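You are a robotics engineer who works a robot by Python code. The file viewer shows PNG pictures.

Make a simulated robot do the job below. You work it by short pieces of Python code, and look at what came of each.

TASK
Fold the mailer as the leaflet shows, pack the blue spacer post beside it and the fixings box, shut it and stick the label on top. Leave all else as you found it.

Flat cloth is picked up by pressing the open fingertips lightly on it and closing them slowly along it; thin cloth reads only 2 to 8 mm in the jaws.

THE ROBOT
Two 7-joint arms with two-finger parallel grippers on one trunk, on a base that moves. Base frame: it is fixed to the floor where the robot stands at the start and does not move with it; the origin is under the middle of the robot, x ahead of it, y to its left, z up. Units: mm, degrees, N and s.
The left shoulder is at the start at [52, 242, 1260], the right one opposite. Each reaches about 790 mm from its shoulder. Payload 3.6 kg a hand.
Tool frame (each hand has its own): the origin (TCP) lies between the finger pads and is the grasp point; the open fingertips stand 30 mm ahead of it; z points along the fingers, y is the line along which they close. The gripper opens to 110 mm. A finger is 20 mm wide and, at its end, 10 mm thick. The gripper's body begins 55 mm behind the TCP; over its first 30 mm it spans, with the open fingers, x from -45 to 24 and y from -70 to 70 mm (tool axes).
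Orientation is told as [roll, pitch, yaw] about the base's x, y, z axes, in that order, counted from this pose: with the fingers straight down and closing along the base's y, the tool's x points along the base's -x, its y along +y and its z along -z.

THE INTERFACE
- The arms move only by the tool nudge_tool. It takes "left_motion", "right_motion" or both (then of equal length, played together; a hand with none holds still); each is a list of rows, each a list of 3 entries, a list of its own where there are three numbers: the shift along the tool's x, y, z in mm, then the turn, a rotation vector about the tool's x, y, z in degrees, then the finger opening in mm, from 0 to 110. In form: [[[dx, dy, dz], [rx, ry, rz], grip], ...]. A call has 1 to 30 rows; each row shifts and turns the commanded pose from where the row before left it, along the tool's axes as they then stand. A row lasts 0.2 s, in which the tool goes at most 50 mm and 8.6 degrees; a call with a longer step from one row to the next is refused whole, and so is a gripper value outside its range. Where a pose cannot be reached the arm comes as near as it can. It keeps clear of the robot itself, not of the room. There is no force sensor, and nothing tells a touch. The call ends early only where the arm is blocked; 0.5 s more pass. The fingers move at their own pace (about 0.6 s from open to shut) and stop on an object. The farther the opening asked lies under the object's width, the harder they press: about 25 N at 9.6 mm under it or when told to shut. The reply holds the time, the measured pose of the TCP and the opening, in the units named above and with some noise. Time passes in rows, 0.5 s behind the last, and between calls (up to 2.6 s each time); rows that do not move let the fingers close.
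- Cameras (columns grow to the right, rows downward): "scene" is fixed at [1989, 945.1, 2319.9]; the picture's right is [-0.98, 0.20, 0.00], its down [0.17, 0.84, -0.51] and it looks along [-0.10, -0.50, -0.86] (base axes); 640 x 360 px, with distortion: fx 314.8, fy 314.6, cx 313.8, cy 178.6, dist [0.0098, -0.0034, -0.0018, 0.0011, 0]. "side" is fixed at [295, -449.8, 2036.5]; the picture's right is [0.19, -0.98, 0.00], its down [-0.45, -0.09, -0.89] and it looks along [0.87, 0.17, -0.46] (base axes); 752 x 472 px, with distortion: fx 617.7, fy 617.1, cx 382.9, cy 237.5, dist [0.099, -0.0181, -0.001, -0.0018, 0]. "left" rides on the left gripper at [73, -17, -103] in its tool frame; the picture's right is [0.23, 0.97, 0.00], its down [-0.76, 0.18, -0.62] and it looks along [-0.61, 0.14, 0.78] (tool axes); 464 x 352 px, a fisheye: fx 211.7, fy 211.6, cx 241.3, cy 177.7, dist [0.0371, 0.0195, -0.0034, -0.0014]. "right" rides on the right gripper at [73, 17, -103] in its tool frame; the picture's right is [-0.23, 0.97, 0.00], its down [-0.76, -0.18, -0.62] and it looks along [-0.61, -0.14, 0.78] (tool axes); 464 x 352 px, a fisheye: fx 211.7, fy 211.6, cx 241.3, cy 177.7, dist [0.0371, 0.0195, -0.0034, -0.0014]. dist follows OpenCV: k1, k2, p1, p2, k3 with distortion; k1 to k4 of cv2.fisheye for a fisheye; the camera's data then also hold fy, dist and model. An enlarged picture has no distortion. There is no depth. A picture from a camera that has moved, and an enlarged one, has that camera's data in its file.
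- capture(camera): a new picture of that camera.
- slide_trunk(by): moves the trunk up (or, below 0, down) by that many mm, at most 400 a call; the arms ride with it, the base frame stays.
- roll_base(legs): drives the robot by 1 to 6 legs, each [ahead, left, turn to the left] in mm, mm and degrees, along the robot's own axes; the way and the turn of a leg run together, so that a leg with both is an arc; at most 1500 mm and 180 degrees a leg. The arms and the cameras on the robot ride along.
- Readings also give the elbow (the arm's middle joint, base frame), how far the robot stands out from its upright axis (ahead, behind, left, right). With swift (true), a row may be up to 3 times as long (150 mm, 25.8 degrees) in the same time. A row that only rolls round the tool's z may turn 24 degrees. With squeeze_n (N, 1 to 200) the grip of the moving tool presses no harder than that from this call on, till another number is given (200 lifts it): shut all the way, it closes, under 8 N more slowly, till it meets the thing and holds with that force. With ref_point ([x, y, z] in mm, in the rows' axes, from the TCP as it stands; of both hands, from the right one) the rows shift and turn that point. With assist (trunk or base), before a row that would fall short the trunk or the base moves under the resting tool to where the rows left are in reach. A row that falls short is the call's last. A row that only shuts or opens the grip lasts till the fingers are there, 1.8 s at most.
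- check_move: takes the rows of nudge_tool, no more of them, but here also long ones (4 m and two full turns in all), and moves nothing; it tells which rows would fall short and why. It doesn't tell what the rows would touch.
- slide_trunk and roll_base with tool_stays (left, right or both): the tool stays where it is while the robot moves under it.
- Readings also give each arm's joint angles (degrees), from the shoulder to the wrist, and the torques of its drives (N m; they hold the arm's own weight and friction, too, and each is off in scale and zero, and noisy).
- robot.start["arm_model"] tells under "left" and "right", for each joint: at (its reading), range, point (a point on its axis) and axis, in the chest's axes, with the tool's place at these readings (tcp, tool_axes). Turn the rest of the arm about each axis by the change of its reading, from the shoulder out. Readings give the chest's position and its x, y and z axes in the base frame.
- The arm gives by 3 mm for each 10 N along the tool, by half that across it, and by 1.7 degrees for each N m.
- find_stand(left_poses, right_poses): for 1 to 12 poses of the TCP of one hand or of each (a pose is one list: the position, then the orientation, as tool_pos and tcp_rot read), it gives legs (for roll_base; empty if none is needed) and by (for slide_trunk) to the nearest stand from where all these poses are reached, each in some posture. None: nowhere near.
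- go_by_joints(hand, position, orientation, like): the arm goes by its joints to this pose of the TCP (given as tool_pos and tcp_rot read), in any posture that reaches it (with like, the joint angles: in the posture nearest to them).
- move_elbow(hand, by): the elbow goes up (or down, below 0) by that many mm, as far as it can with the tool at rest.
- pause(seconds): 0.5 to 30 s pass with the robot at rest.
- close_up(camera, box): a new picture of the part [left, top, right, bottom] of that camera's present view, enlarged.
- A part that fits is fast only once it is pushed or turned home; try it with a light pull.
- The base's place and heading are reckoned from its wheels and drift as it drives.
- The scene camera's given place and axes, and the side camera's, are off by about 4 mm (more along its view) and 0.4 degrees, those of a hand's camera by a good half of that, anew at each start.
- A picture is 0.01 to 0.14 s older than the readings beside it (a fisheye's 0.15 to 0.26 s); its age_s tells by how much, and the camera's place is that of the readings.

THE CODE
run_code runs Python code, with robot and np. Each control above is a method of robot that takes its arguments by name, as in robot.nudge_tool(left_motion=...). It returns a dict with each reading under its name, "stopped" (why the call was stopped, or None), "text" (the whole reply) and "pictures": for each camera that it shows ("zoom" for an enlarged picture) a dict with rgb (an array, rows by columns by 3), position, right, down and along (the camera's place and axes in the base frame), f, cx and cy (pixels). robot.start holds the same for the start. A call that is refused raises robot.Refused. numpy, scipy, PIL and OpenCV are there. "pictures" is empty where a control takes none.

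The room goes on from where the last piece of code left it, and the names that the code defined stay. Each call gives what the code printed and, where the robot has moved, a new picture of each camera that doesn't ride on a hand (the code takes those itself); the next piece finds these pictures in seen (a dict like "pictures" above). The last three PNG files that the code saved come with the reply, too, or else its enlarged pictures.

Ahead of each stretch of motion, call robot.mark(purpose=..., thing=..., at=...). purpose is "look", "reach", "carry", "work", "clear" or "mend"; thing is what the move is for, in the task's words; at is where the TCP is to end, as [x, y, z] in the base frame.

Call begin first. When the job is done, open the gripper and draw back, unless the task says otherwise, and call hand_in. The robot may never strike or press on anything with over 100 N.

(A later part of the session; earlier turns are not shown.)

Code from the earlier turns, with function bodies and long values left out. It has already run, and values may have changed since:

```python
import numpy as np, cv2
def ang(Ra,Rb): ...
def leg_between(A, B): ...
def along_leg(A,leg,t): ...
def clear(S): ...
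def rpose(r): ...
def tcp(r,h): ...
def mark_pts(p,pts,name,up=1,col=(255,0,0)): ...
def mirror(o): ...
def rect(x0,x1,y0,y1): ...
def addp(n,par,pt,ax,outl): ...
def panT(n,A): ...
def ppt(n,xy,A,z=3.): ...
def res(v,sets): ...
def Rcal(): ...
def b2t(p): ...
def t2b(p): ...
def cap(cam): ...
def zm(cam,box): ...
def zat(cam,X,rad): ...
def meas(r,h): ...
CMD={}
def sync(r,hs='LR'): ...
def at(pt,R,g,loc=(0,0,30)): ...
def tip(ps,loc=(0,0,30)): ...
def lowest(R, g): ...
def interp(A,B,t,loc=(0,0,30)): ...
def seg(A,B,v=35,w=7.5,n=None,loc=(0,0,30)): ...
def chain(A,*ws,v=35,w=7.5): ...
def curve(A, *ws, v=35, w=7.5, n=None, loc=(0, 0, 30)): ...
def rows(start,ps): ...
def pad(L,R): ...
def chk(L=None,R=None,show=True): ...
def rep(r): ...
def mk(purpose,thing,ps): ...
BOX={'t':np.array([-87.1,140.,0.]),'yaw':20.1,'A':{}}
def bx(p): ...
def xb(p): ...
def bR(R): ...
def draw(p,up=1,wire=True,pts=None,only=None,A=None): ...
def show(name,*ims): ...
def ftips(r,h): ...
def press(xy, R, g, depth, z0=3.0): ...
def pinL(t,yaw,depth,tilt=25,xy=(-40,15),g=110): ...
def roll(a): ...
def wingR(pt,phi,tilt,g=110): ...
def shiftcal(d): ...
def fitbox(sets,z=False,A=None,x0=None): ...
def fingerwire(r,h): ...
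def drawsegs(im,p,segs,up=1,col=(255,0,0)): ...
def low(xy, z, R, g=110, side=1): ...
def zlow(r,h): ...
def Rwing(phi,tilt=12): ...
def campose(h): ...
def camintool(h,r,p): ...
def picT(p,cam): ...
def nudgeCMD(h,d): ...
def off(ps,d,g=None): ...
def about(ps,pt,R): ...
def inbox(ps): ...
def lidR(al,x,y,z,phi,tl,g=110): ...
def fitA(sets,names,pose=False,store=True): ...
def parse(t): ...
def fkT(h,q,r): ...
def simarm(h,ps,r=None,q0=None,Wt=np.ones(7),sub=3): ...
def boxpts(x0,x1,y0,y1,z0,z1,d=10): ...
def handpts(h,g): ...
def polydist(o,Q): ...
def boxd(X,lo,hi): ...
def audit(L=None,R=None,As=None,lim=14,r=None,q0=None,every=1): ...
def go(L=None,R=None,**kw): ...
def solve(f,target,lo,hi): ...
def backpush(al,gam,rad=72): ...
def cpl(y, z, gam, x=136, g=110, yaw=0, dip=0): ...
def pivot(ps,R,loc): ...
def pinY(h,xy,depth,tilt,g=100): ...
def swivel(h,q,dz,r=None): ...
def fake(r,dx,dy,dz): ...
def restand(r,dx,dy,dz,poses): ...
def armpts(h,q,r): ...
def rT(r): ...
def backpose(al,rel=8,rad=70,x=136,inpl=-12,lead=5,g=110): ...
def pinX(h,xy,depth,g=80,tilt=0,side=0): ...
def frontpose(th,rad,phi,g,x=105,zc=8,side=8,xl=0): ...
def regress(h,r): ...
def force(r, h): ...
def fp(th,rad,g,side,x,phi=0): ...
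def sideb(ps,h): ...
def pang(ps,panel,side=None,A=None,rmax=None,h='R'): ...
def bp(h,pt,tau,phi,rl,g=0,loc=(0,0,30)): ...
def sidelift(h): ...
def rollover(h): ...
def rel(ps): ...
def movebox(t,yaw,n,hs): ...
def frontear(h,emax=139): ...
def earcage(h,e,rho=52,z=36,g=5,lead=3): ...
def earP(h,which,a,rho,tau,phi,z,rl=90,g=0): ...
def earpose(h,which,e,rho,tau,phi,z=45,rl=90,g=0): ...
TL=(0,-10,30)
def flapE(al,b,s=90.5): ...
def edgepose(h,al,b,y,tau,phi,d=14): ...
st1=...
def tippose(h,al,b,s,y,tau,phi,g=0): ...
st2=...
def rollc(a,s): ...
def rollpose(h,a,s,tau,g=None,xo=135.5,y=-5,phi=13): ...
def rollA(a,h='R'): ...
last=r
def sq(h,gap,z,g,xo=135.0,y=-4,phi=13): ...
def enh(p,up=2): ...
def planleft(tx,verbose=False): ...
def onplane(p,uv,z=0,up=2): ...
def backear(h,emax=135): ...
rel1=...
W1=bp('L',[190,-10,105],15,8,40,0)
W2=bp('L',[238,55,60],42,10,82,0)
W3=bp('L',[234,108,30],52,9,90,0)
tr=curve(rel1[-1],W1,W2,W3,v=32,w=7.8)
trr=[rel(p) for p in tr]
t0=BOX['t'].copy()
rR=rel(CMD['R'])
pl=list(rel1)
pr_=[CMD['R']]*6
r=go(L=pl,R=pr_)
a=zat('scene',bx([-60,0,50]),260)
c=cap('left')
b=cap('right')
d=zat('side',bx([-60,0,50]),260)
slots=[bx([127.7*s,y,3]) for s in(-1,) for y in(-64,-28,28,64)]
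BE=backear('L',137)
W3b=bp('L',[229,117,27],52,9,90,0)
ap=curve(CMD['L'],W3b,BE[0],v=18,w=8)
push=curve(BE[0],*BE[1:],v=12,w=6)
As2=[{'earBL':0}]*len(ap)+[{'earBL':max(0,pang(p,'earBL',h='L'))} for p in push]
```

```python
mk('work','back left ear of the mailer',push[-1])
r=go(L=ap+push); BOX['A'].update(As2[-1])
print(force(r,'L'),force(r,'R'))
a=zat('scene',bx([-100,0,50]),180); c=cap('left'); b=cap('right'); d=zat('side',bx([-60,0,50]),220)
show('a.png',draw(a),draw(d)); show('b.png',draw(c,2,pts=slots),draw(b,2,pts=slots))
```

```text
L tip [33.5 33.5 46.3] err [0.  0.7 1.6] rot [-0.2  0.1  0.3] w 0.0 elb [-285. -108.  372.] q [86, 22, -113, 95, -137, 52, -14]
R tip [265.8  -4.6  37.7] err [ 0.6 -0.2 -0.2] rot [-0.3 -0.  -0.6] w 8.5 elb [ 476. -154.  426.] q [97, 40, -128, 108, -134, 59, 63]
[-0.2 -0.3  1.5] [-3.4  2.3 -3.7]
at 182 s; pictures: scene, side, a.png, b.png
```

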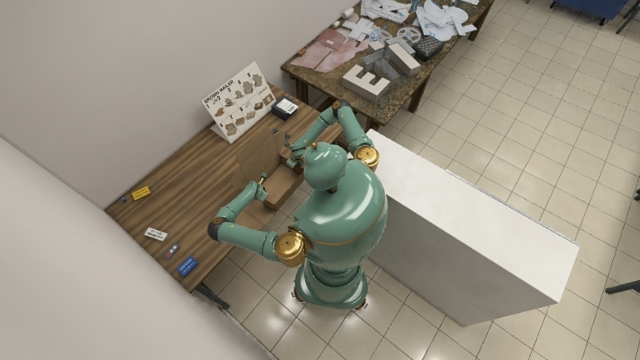

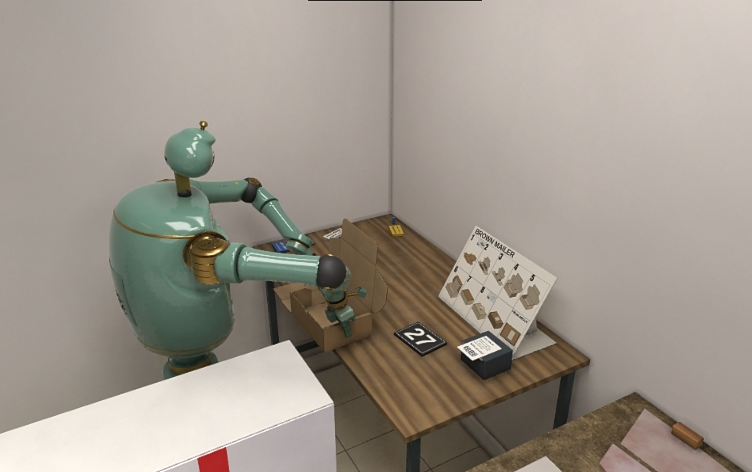

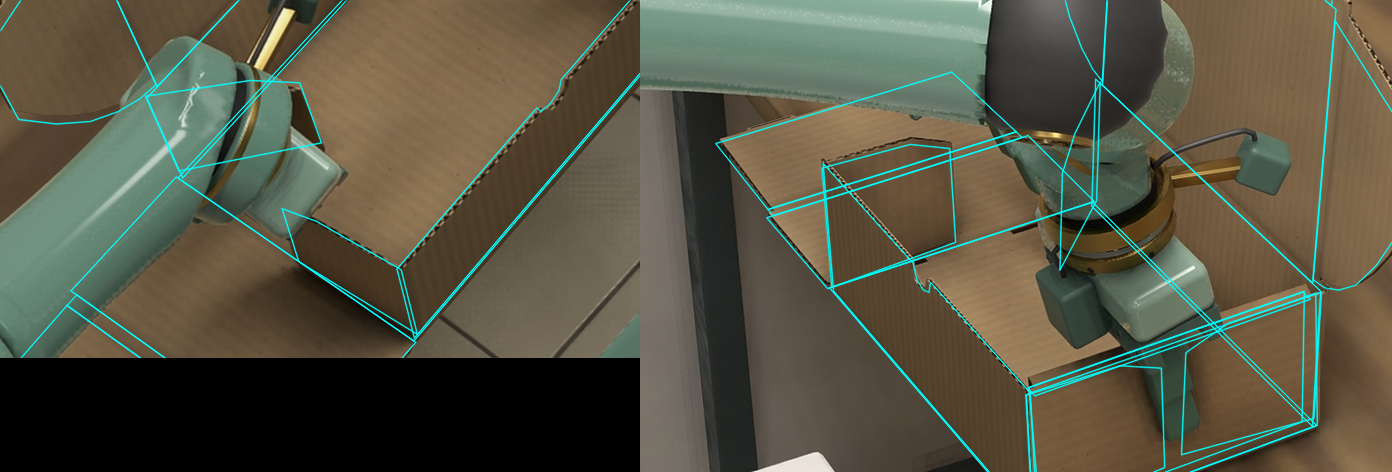

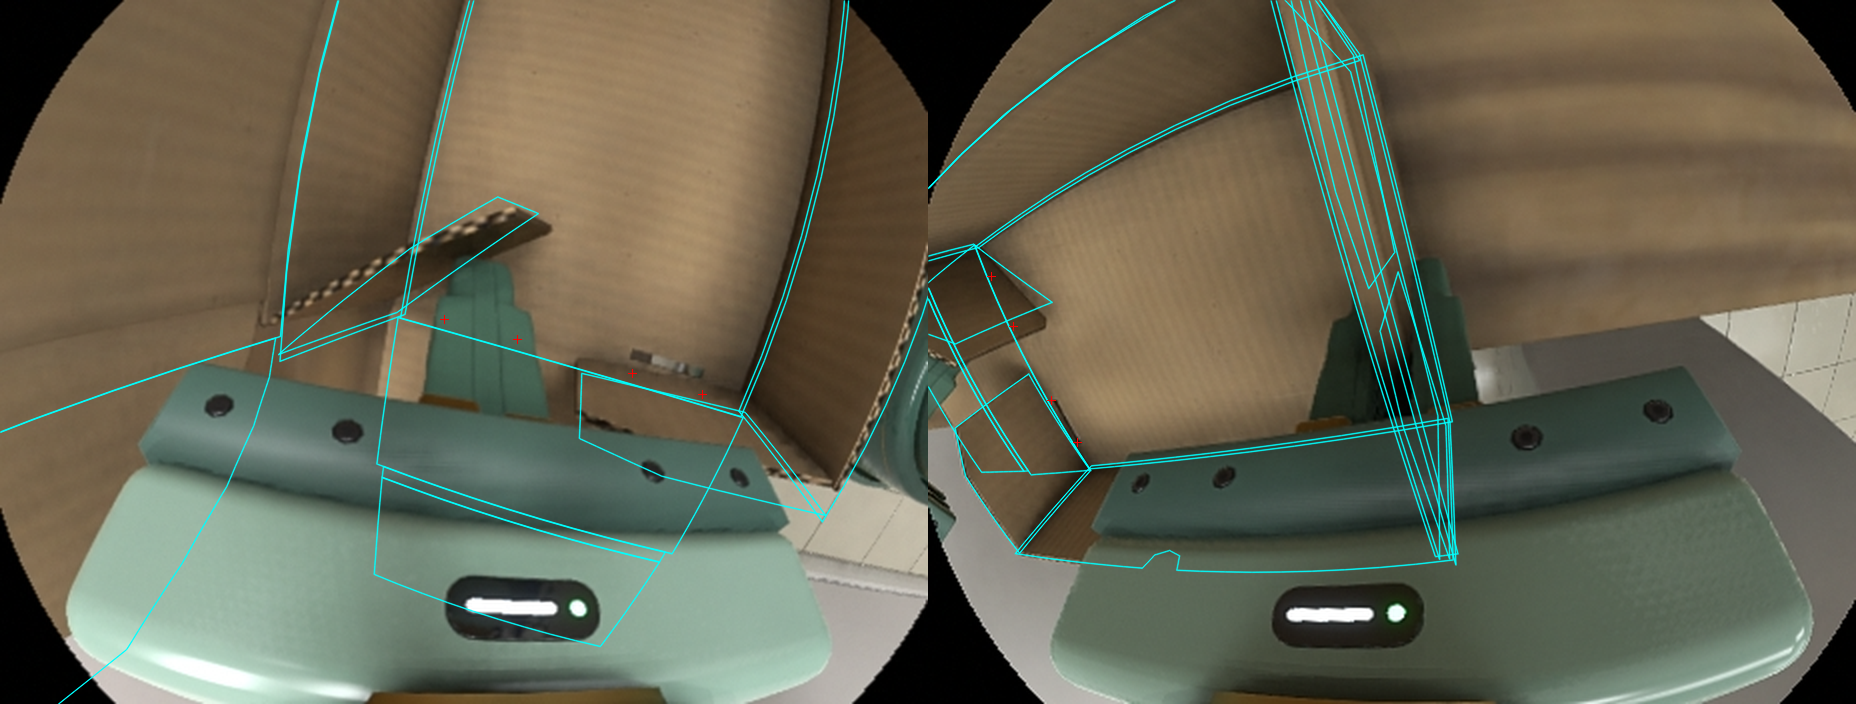

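```python
pr=zm('right',[0,90,130,290]); ps_=zat('scene',bx([-100,50,50]),90); e=zm('left',[110,60,380,250])
show('a.png',draw(pr,2,pts=slots,only=['earBL','earFL']),draw(e,2,pts=slots,only=['earBL','earFL'])); show('b.png',draw(ps_,2,only=['earBL','earFL']))
```

```text
at 182 s; pictures: a.png, b.png
```

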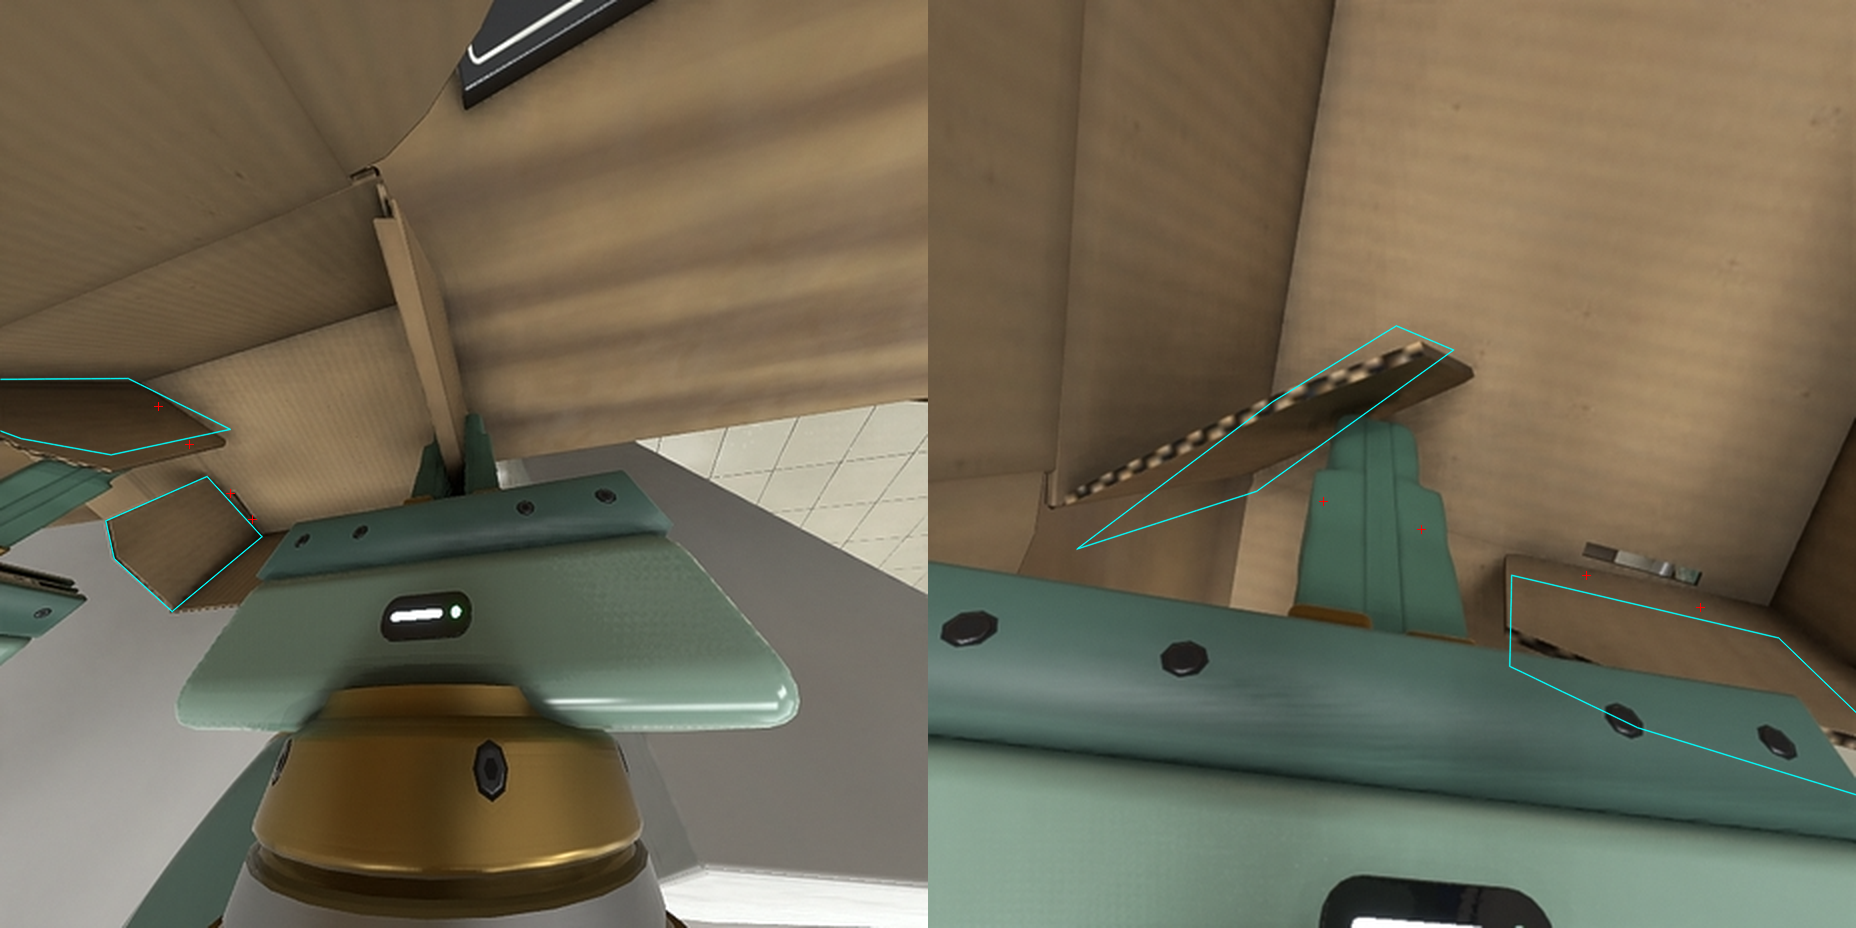

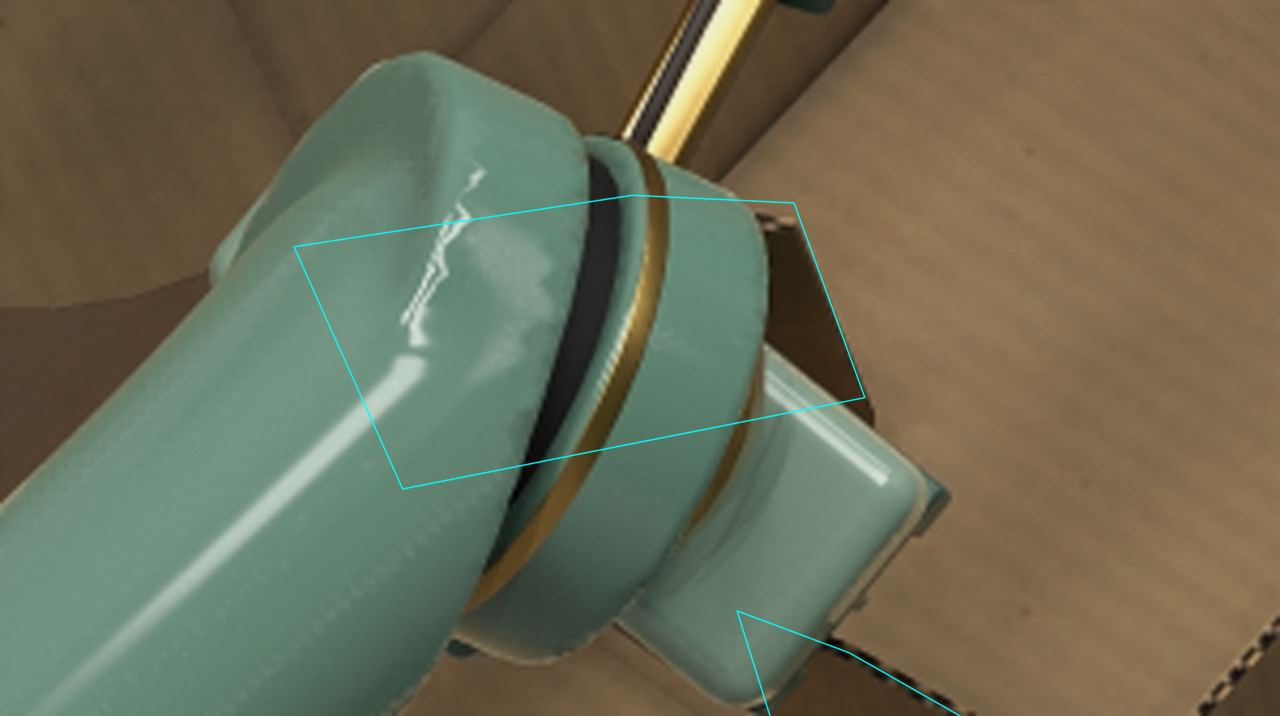

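```python
pr=zm('right',[0,150,70,260])
im=draw(pr,2,pts=slots,only=['earBL']); drawsegs(im,pr,fingerwire(last,'L'),2)
def bodywire(r,h):
    P,R=meas(r,h); sg=[]
    for (x0,x1,y0,z0,z1) in[(-24,24,66,-70,-55),(-23,23,72,-100,-70)]:
        for z in(z0,z1):
            c=[P+R@np.array([x,y,z]) for x,y in[(x0,-y0),(x1,-y0),(x1,y0),(x0,y0)]]; sg+=[(c[i],c[(i+1)%4]) for i in range(4)]
    return sg
print(type(fingerwire(last,'L')),np.shape(fingerwire(last,'L')))
drawsegs(im,pr,bodywire(last,'L'),2,(0,255,0))
ps_=zat('scene',bx([0,20,80]),210); im2=draw(ps_,2,only=['base','earFL']); drawsegs(im2,ps_,bodywire(last,'L')+bodywire(last,'R'),2,(0,255,0))
show('a.png',im); show('b.png',im2)
```

```text
<class 'list'> (10, 2, 3)
at 182 s; pictures: a.png, b.png
```

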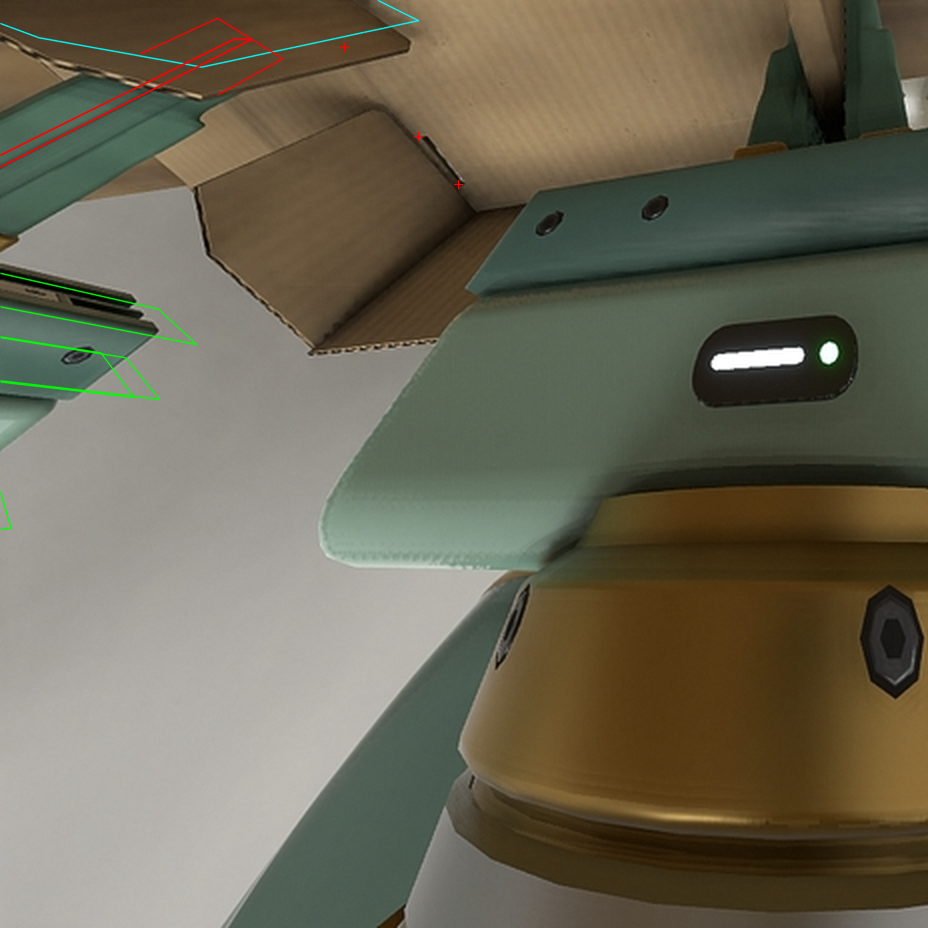

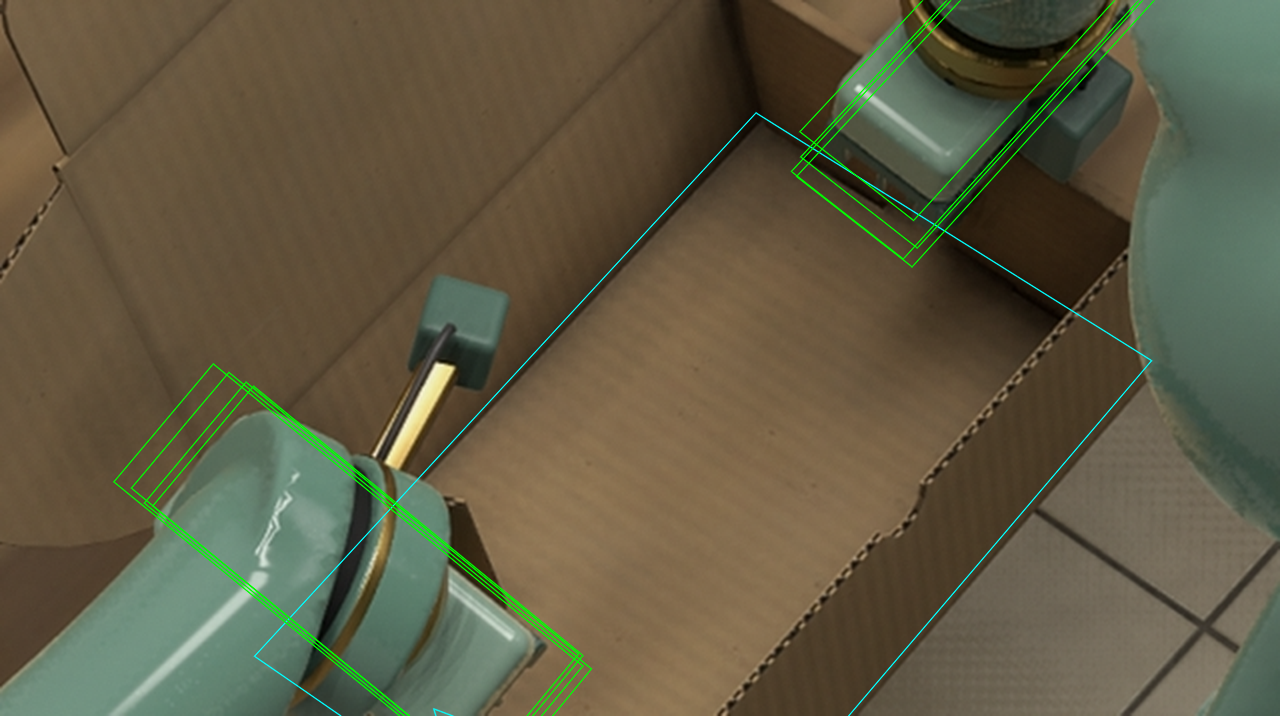

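```python
TB=BOX['t'].copy()
BOX['t']=TB+np.array([8,0,0])
e0=pang(CMD['L'],'earBL',h='L'); print('ear now',e0)
more=[earpose('L','B',e,57,19,18,z=40) for e in((e0+136.5)/2,136.5)]
relB=[earpose('L','B',e,rho,tau,phi,z=z) for e,rho,tau,phi,z in[(119,56,21,17,38),(101,55,25,16,36),(84,55,28,14,36)]]
BOX['t']=TB+np.array([3,0,0])
Wa=bp('L',[240,-5,58],31,10,135,0,TL); Wb=bp('L',[328,-66,34],36,6,180,0,TL)
p2=curve(more[-1],*relB,Wa,Wb,v=28,w=8)
S=simarm('L',more+p2,last); print('min elbow x',min(s[1][0] for s in S).round(),[s[1].round().tolist() for s in S[-3:]])
BOX['t']=TB+np.array([6,0,0])
q=audit(L=more+p2,As=[{'earBL':max(90,np.nan_to_num(pang(p,'earBL',h='L')))} for p in more+p2])
S=simarm('L',[bp('L',[322,-72,-6],36,6,180,0,TL)]+[edgepose('L',*s) for s in st1]+[tippose('L',*s) for s in st2],last,q['L']); print([s[1].round().tolist() for s in S[::2]],[s[0].round().tolist() for s in S[::4]])
```

```text
ear now 131.10667365424257
min elbow x -477.0 [[-465.0, -259.0, 372.0], [-471.0, -273.0, 372.0], [-477.0, -286.0, 372.0]]
16 rows; near: L fing-earBL 0@0, L fing-earFL 13@2, L body-earFL 13@1, L body-wingL 12@3, L arm-wall 12@15, R fing-earBR 1@0, R fing-earFR 0@0, R fing-sideR 0@0, R fing-topR 0@0, R fing-inR 0@0
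  L q end [68, 70, -102, 108, -85, 36, 9] margin [85, 43, 34, 36, 26, 112, 147] min|j6| 35 maxdq 12 err 0.0 0.0 elb [-477. -286.  372.]
[[-466.0, -275.0, 351.0], [-462.0, -267.0, 350.0], [-469.0, -273.0, 363.0], [-472.0, -274.0, 374.0], [-465.0, -255.0, 381.0], [-446.0, -224.0, 385.0], [-417.0, -188.0, 387.0], [-384.0, -158.0, 391.0], [-338.0, -128.0, 396.0]] [[63.0, 66.0, -103.0, 103.0, -84.0, 30.0, 8.0], [68.0, 67.0, -104.0, 109.0, -89.0, 32.0, 16.0], [76.0, 65.0, -100.0, 116.0, -94.0, 36.0, 27.0], [84.0, 51.0, -100.0, 117.0, -116.0, 45.0, 54.0], [88.0, 33.0, -101.0, 113.0, -131.0, 60.0, 70.0]]
at 182 s; pictures: none, as the robot has not moved
```

```python
BOX['t']=TB+np.array([8,0,0])
pre=more+seg(more[-1],relB[0],n=1)+seg(relB[0],relB[1],n=1)+seg(relB[1],relB[2],n=1)
BOX['t']=TB+np.array([3,0,0])
tr=curve(relB[2],Wa,Wb,v=28,w=7.8)
BOX['t']=TB.copy(); trr=[rel(p) for p in tr]; rR=rel(CMD['R']); pl=list(pre); pr_=[CMD['R']]*len(pre)
for i,p in enumerate(trr):
    s=min(1,(i+1)/(len(trr)-1)); s=s*s*(3-2*s); BOX['t']=TB+np.array([65,0,0])*s
    pl.append(inbox(p)); pr_.append(inbox(rR))
print(len(pl),np.round([ang(a[1],b[1]) for a,b in zip([CMD['L']]+pl,pl)],1)); print([tip(p).round().tolist() for p in pl])
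for h,p in(('L',pl),('R',pr_)):
    S=simarm(h,p,last); print(h,[s[0].round().astype(int).tolist() for s in S[::5]],S[-1][1].round(),min(s[1][0] for s in S),max(s[3] for s in S))
mk('work','back left ear of the mailer',more[-1])
r=go(L=pl[:2],quiet=True)
mk('reach','left side wall of the mailer',pl[-1])
r=go(L=pl[2:],R=pr_[2:]); BOX['A']['earBL']=90
print(force(r,'L'),force(r,'R'))
a=zat('scene',bx([-130,0,50]),240); c=cap('left'); b=cap('right'); d=zat('side',bx([-100,0,50]),260)
slots=[bx([127.7*s,y,3]) for s in(-1,) for y in(-64,-28,28,64)]; edge=[[x,-52,0] for x in range(-300,100,30)]
show('a.png',draw(a),draw(d)); show('b.png',draw(c,2,pts=slots+edge),draw(b,2,pts=slots))
```

```text
18 [0.  0.  2.2 4.1 3.6 7.3 7.3 7.3 7.3 7.3 7.3 7.3 7.3 7.3 7.3 7.3 7.3 7.3]
[[39.0, 31.0, 45.0], [41.0, 33.0, 45.0], [25.0, 26.0, 43.0], [9.0, 24.0, 41.0], [-6.0, 26.0, 41.0], [-22.0, 22.0, 46.0], [-35.0, 18.0, 50.0], [-45.0, 12.0, 52.0], [-54.0, 6.0, 54.0], [-62.0, -1.0, 55.0], [-69.0, -8.0, 56.0], [-75.0, -16.0, 55.0], [-82.0, -25.0, 54.0], [-89.0, -35.0, 51.0], [-97.0, -46.0, 47.0], [-107.0, -58.0, 41.0], [-118.0, -70.0, 35.0], [-130.0, -83.0, 28.0]]
L [[85, 21, -113, 95, -138, 52, -13], [83, 36, -111, 99, -121, 38, -22], [78, 48, -104, 106, -115, 41, 1], [70, 58, -100, 111, -109, 39, 25]] [-458. -259.  350.] -457.83743219685596 3.255534369934579e-12
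R [[97, 40, -128, 108, -134, 59, 63], [97, 40, -128, 108, -134, 59, 63], [99, 45, -130, 108, -133, 57, 59], [100, 49, -131, 107, -131, 54, 54]] [ 513. -188.  433.] 474.69424882088987 3.4671282090686906e-13
L tip [-130.2  -80.9   29.8] err [0.2 2.1 1.6] rot [ 0.  -0.2  0.4] w 0.0 elb [-457. -263.  349.] q [64, 63, -97, 112, -104, 36, 31]
R tip [330.3  -5.4  38.1] err [ 0.  -0.9  0.2] rot [-0.5 -0.3 -0.3] w 8.5 elb [ 516. -195.  425.] q [96, 51, -127, 107, -132, 58, 52]
[ 0.1  0.1 -1.3] [-0.2  0.   3.6]
at 187 s; pictures: scene, side, a.png, b.png
```

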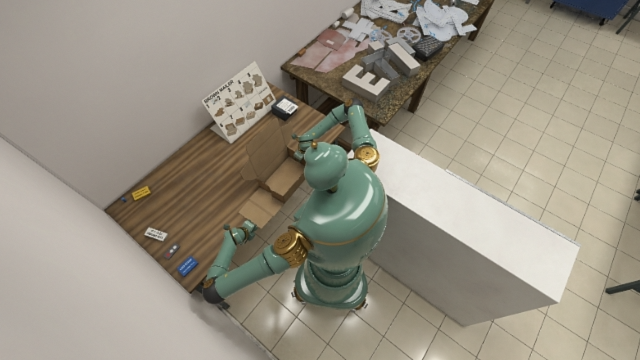

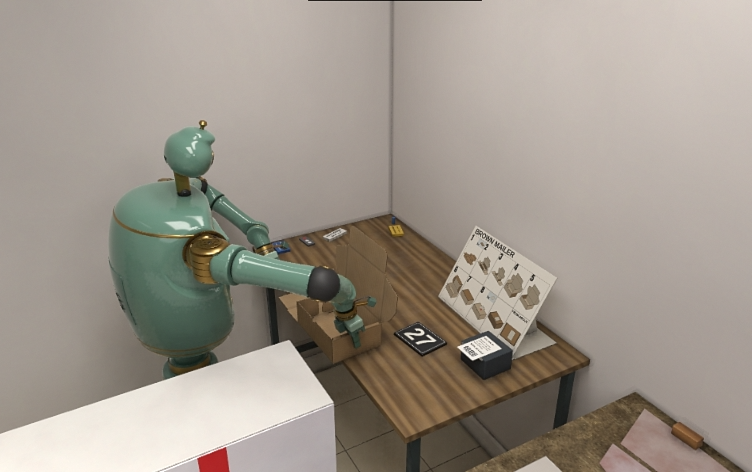

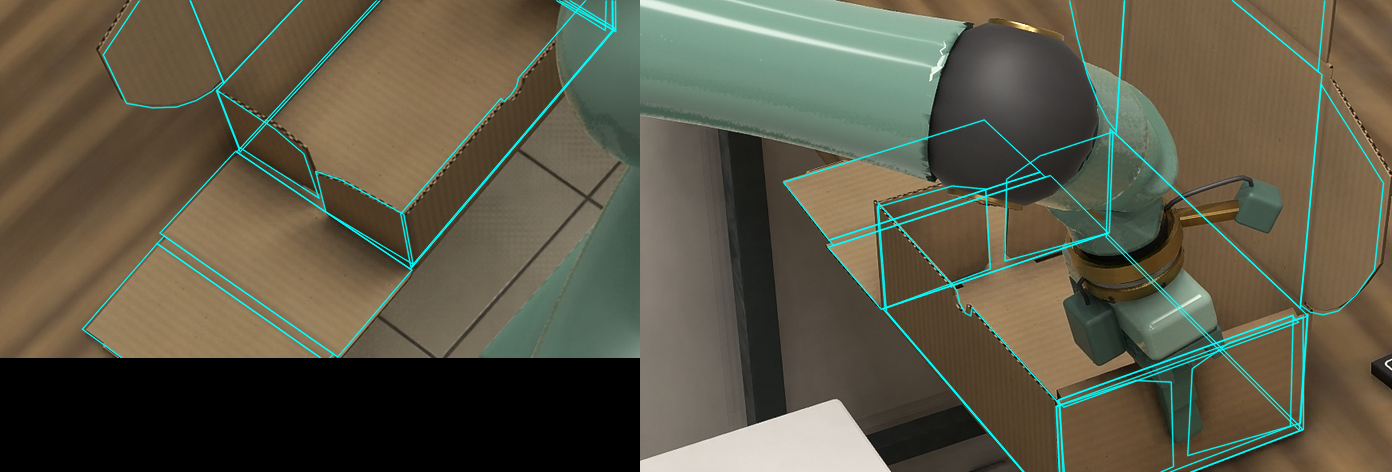

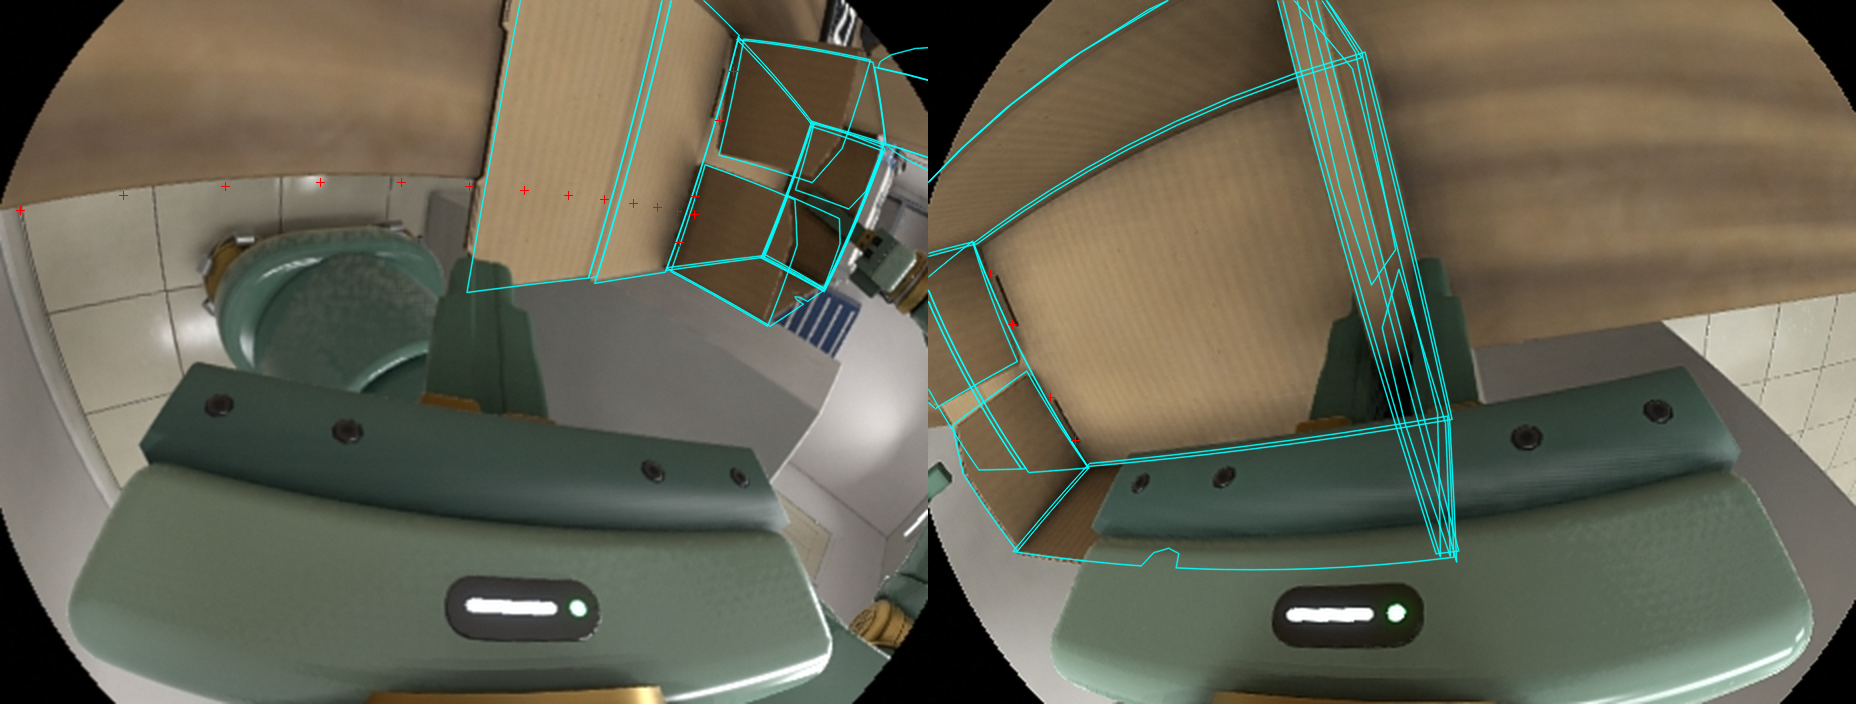

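```python
BOX['A']['earBL']=88; TB=BOX['t'].copy(); BOX['t']=TB+np.array([-1,0,0])
dn=[bp('L',[326,-69,12],36,6,180,0,TL),bp('L',[323,-70,-7],36,6,180,0,TL),bp('L',[314,-70,-12],36,6,180,0,TL)]
st1L=[(0,0,-70,36,6,15),(1.5,3,-70,36,6,16),(4,7,-70,36,6,16),(7,10,-69,37,6,16),(11,14,-66,38,7,16),(15,18,-61,39,7,16),(19,22,-55,40,8,16),(24,26,-49,41,8,17)]
st2L=[(29,30,72,-42,41,8),(35,35,69,-34,40,8),(42,40,67,-26,39,9),(49,44,66,-18,38,9),(56,46,66,-12,36,10),(63,46,66,-8,34,10),(70,46,66,-5,32,11),(77,47,66,-5,29,11),(83,49,66,-5,26,11)]
up=[edgepose('L',*s) for s in st1L]
up2=[]
for i,s in enumerate(st2L):
    BOX['t']=TB+np.array([-1+5*(i+1)/9,0,0]); up2.append(tippose('L',*s))
As=[{}]*3+[{'sideL':s[0],'topL':s[1]/2,'inL':s[1]/2} for s in st1L+st2L]
audit(L=dn+up+up2,As=As)
S=simarm('L',dn+up+up2,last); print(min(s[1][0] for s in S))
mk('work','left side wall of the mailer',up2[-1])
r=go(L=dn+up[:7]); BOX['A'].update(As[9]); BOX['t']=TB.copy()
print(force(r,'L'),force(r,'R'))
a=zat('scene',bx([-130,0,50]),240); c=cap('left'); b=cap('right'); d=zat('side',bx([-100,0,50]),260)
show('a.png',draw(a),draw(d)); show('b.png',draw(c,2),draw(b,2))
```

```text
20 rows; near: L fing-inL 0@17, R fing-earBR 1@0, R fing-earFR 0@0, R fing-sideR 0@0, R fing-topR 0@0, R fing-inR 0@0
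  L q end [84, 22, -96, 105, -132, 66, 70] margin [86, 45, 49, 28, 32, 98, 102] min|j6| 30 maxdq 5 err 0.0 0.0 elb [-282. -111.  375.]
-452.3326954278386
L tip [-85.3 -68.3  72.3] err [0.3 1.7 1.4] rot [0.1 0.3 0. ] w 0.0 elb [-449. -244.  353.] q [68, 60, -95, 116, -108, 38, 39]
R tip [330.4  -5.   38.4] err [ 0.2 -0.5  0.5] rot [-0.5 -0.2 -0.8] w 8.5 elb [ 520. -194.  424.] q [97, 51, -127, 107, -132, 58, 52]
[ 0.7  0.3 -1.1] [-3.   0.4  0.4]
at 189 s; pictures: scene, side, a.png, b.png
```

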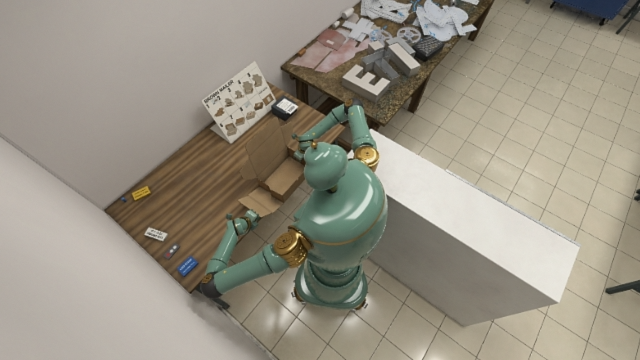

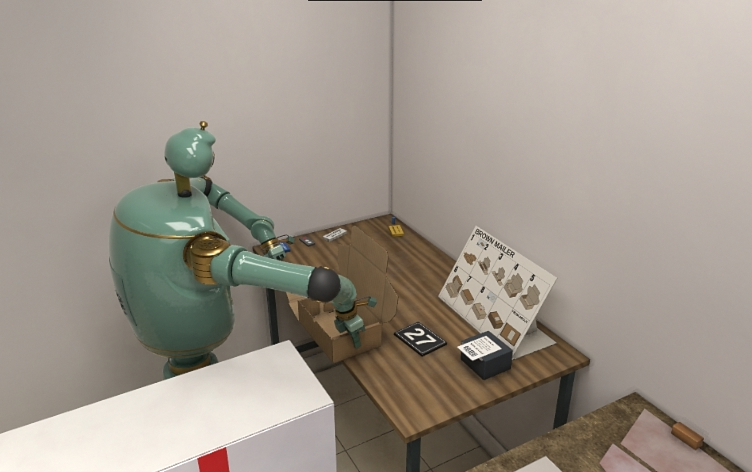

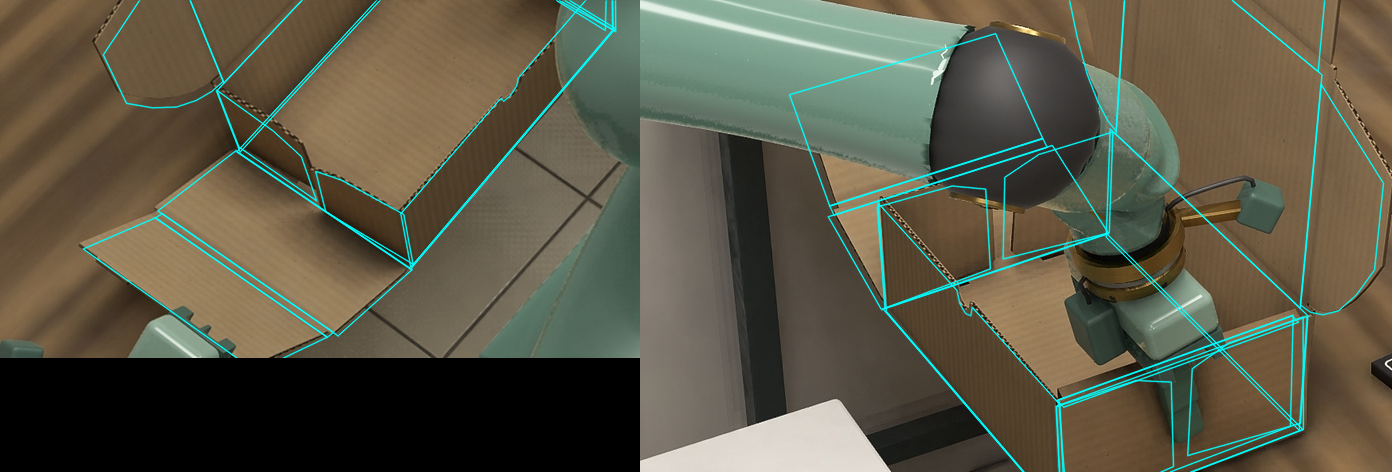

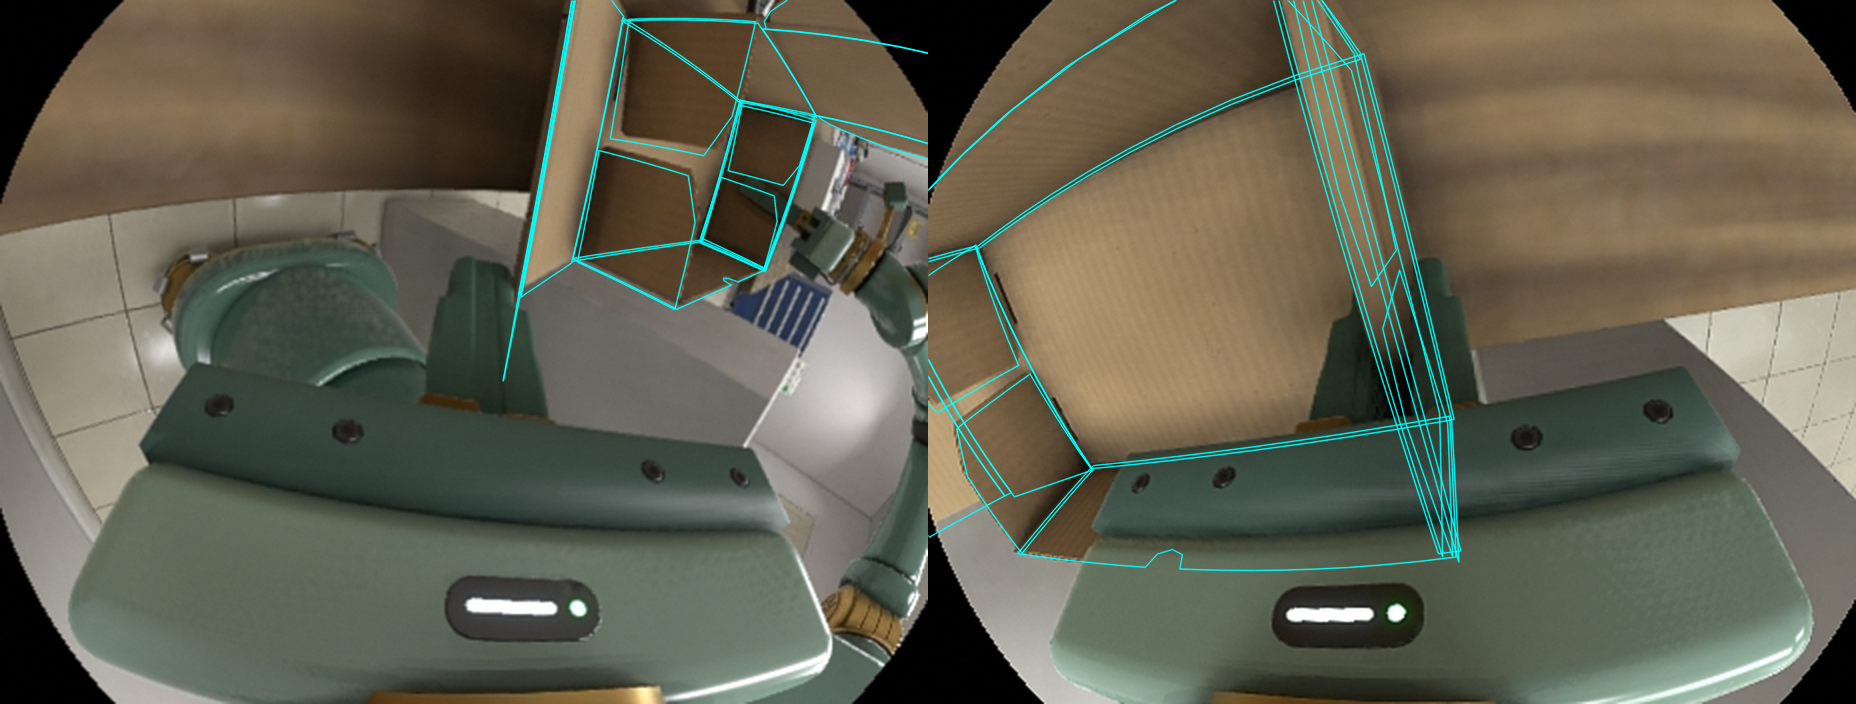

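```python
r=go(L=up[7:]+up2); BOX['A'].update(As[-1]); BOX['A']['earBL']=91
print(force(r,'L'),force(r,'R'))
a=zat('scene',bx([-110,0,70]),180); c=cap('left'); b=cap('right'); d=zat('side',bx([-100,0,70]),220)
show('a.png',draw(a),draw(d)); show('b.png',draw(c,2),draw(b,2))
```

```text
L tip [ 94.6 -10.6 137.8] err [ 0.8  3.  -0.6] rot [-0.   0.7  0.2] w 0.0 elb [-276. -110.  382.] q [86, 22, -97, 104, -131, 66, 70]
R tip [331.2  -5.   39.5] err [ 1.2 -0.4  1.6] rot [-0.6  0.2 -0.4] w 8.5 elb [ 517. -196.  423.] q [97, 51, -127, 107, -132, 57, 51]
[ 1.  -0.4  1.4] [-3.9  1.5 -0.8]
at 192 s; pictures: scene, side, a.png, b.png
```

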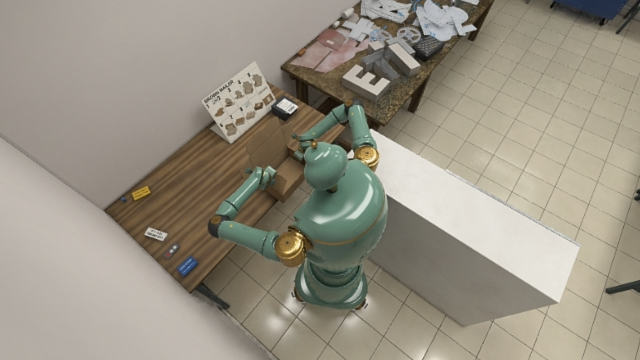

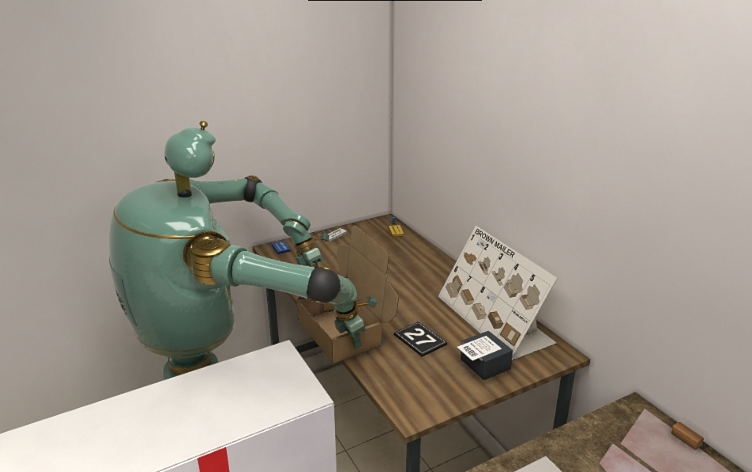

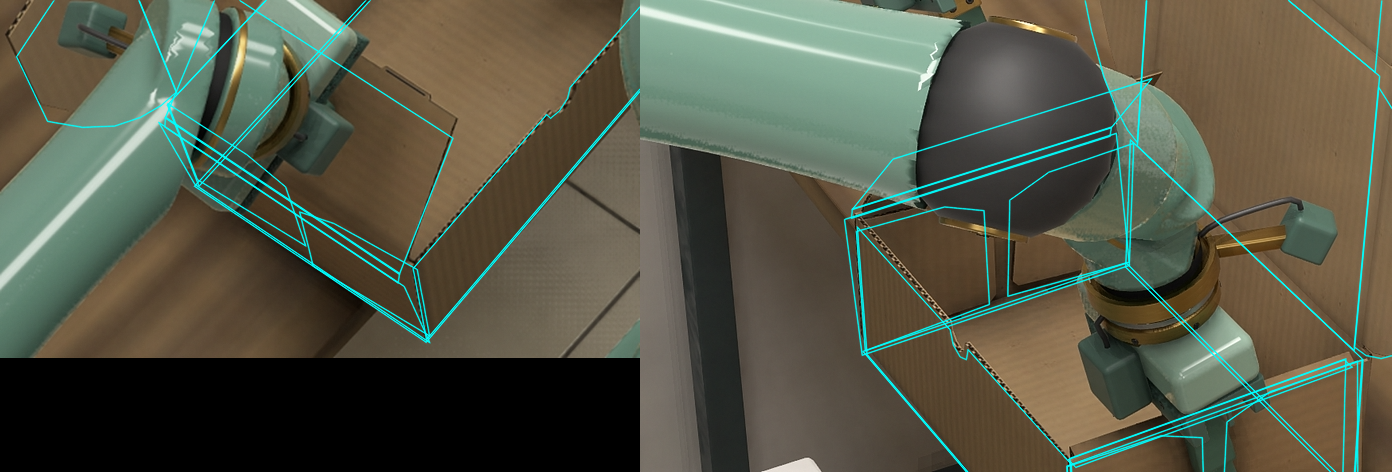

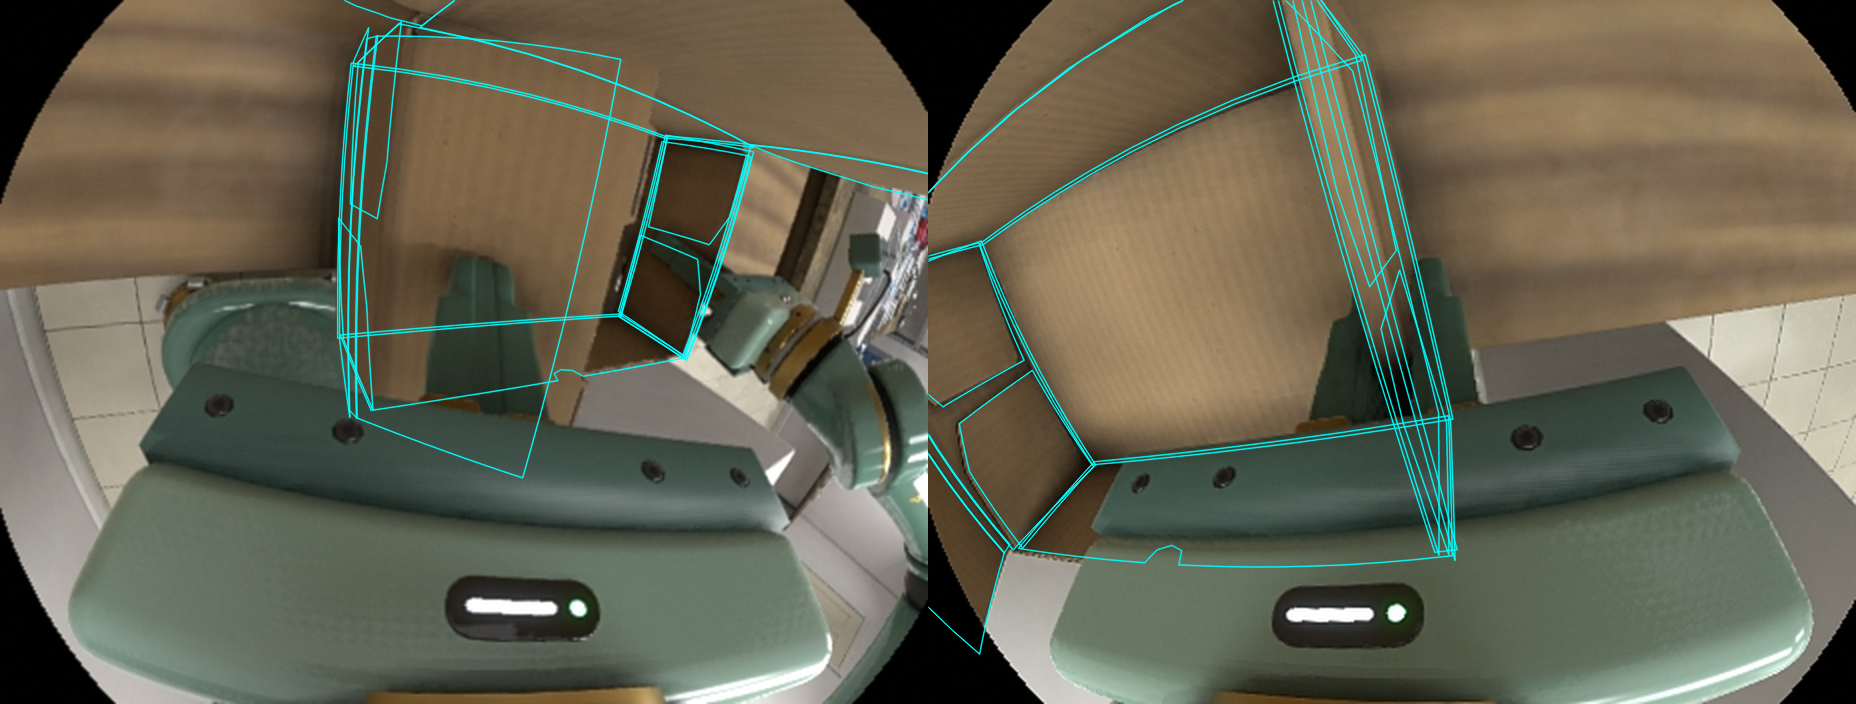

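```python
BOX['t']=TB+np.array([2.5,0,0])
ro1=[(135,57.5,24,18),(142,58,22,38),(149,58.5,20,58),(156,59,18,76),(166,51,16,82),(175,52,14,82),(183,53,13,80),(191,54,11.5,77),(199,55,10,73)]
P1=[rollpose('L',*s,phi=11) for s in ro1]
audit(L=P1,As=[rollA(s[0],'L') for s in ro1])
mk('work','left inner wall of the mailer',P1[-1])
r=go(L=P1); BOX['A'].update(rollA(199,'L'))
print(force(r,'L'),force(r,'R'))
a=zat('scene',bx([-110,0,70]),150); c=cap('left'); b=cap('right'); d=zat('side',bx([-100,0,70]),200)
show('a.png',draw(a),draw(d)); show('b.png',draw(c,2),draw(b,2))
```

```text
9 rows; near: L fing-earFL 9@8, L fing-sideL 11@8, L fing-inL 0@0, R fing-earBR 1@0, R fing-earFR 0@0, R fing-sideR 0@0, R fing-topR 0@0, R fing-inR 1@0
  L q end [85, 10, -106, 93, -136, 75, 72] margin [84, 33, 41, 40, 28, 89, 100] min|j6| 66 maxdq 2 err 0.0 0.0 elb [-216.  -98.  373.]
L tip [ 93.9 -13.   72.8] err [1.1 0.4 0.9] rot [-0.2 -0.  -0.1] w 73.1 elb [-217. -102.  371.] q [85, 10, -105, 93, -135, 75, 71]
R tip [330.9  -4.7  39.4] err [ 0.6 -0.5  1.4] rot [ 0.  -0.4 -0.3] w 8.5 elb [ 516. -193.  422.] q [97, 51, -127, 108, -133, 58, 52]
[-2.1 -0.8 -3.9] [ 0.2 -0.8  2.7]
at 194 s; pictures: scene, side, a.png, b.png
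```

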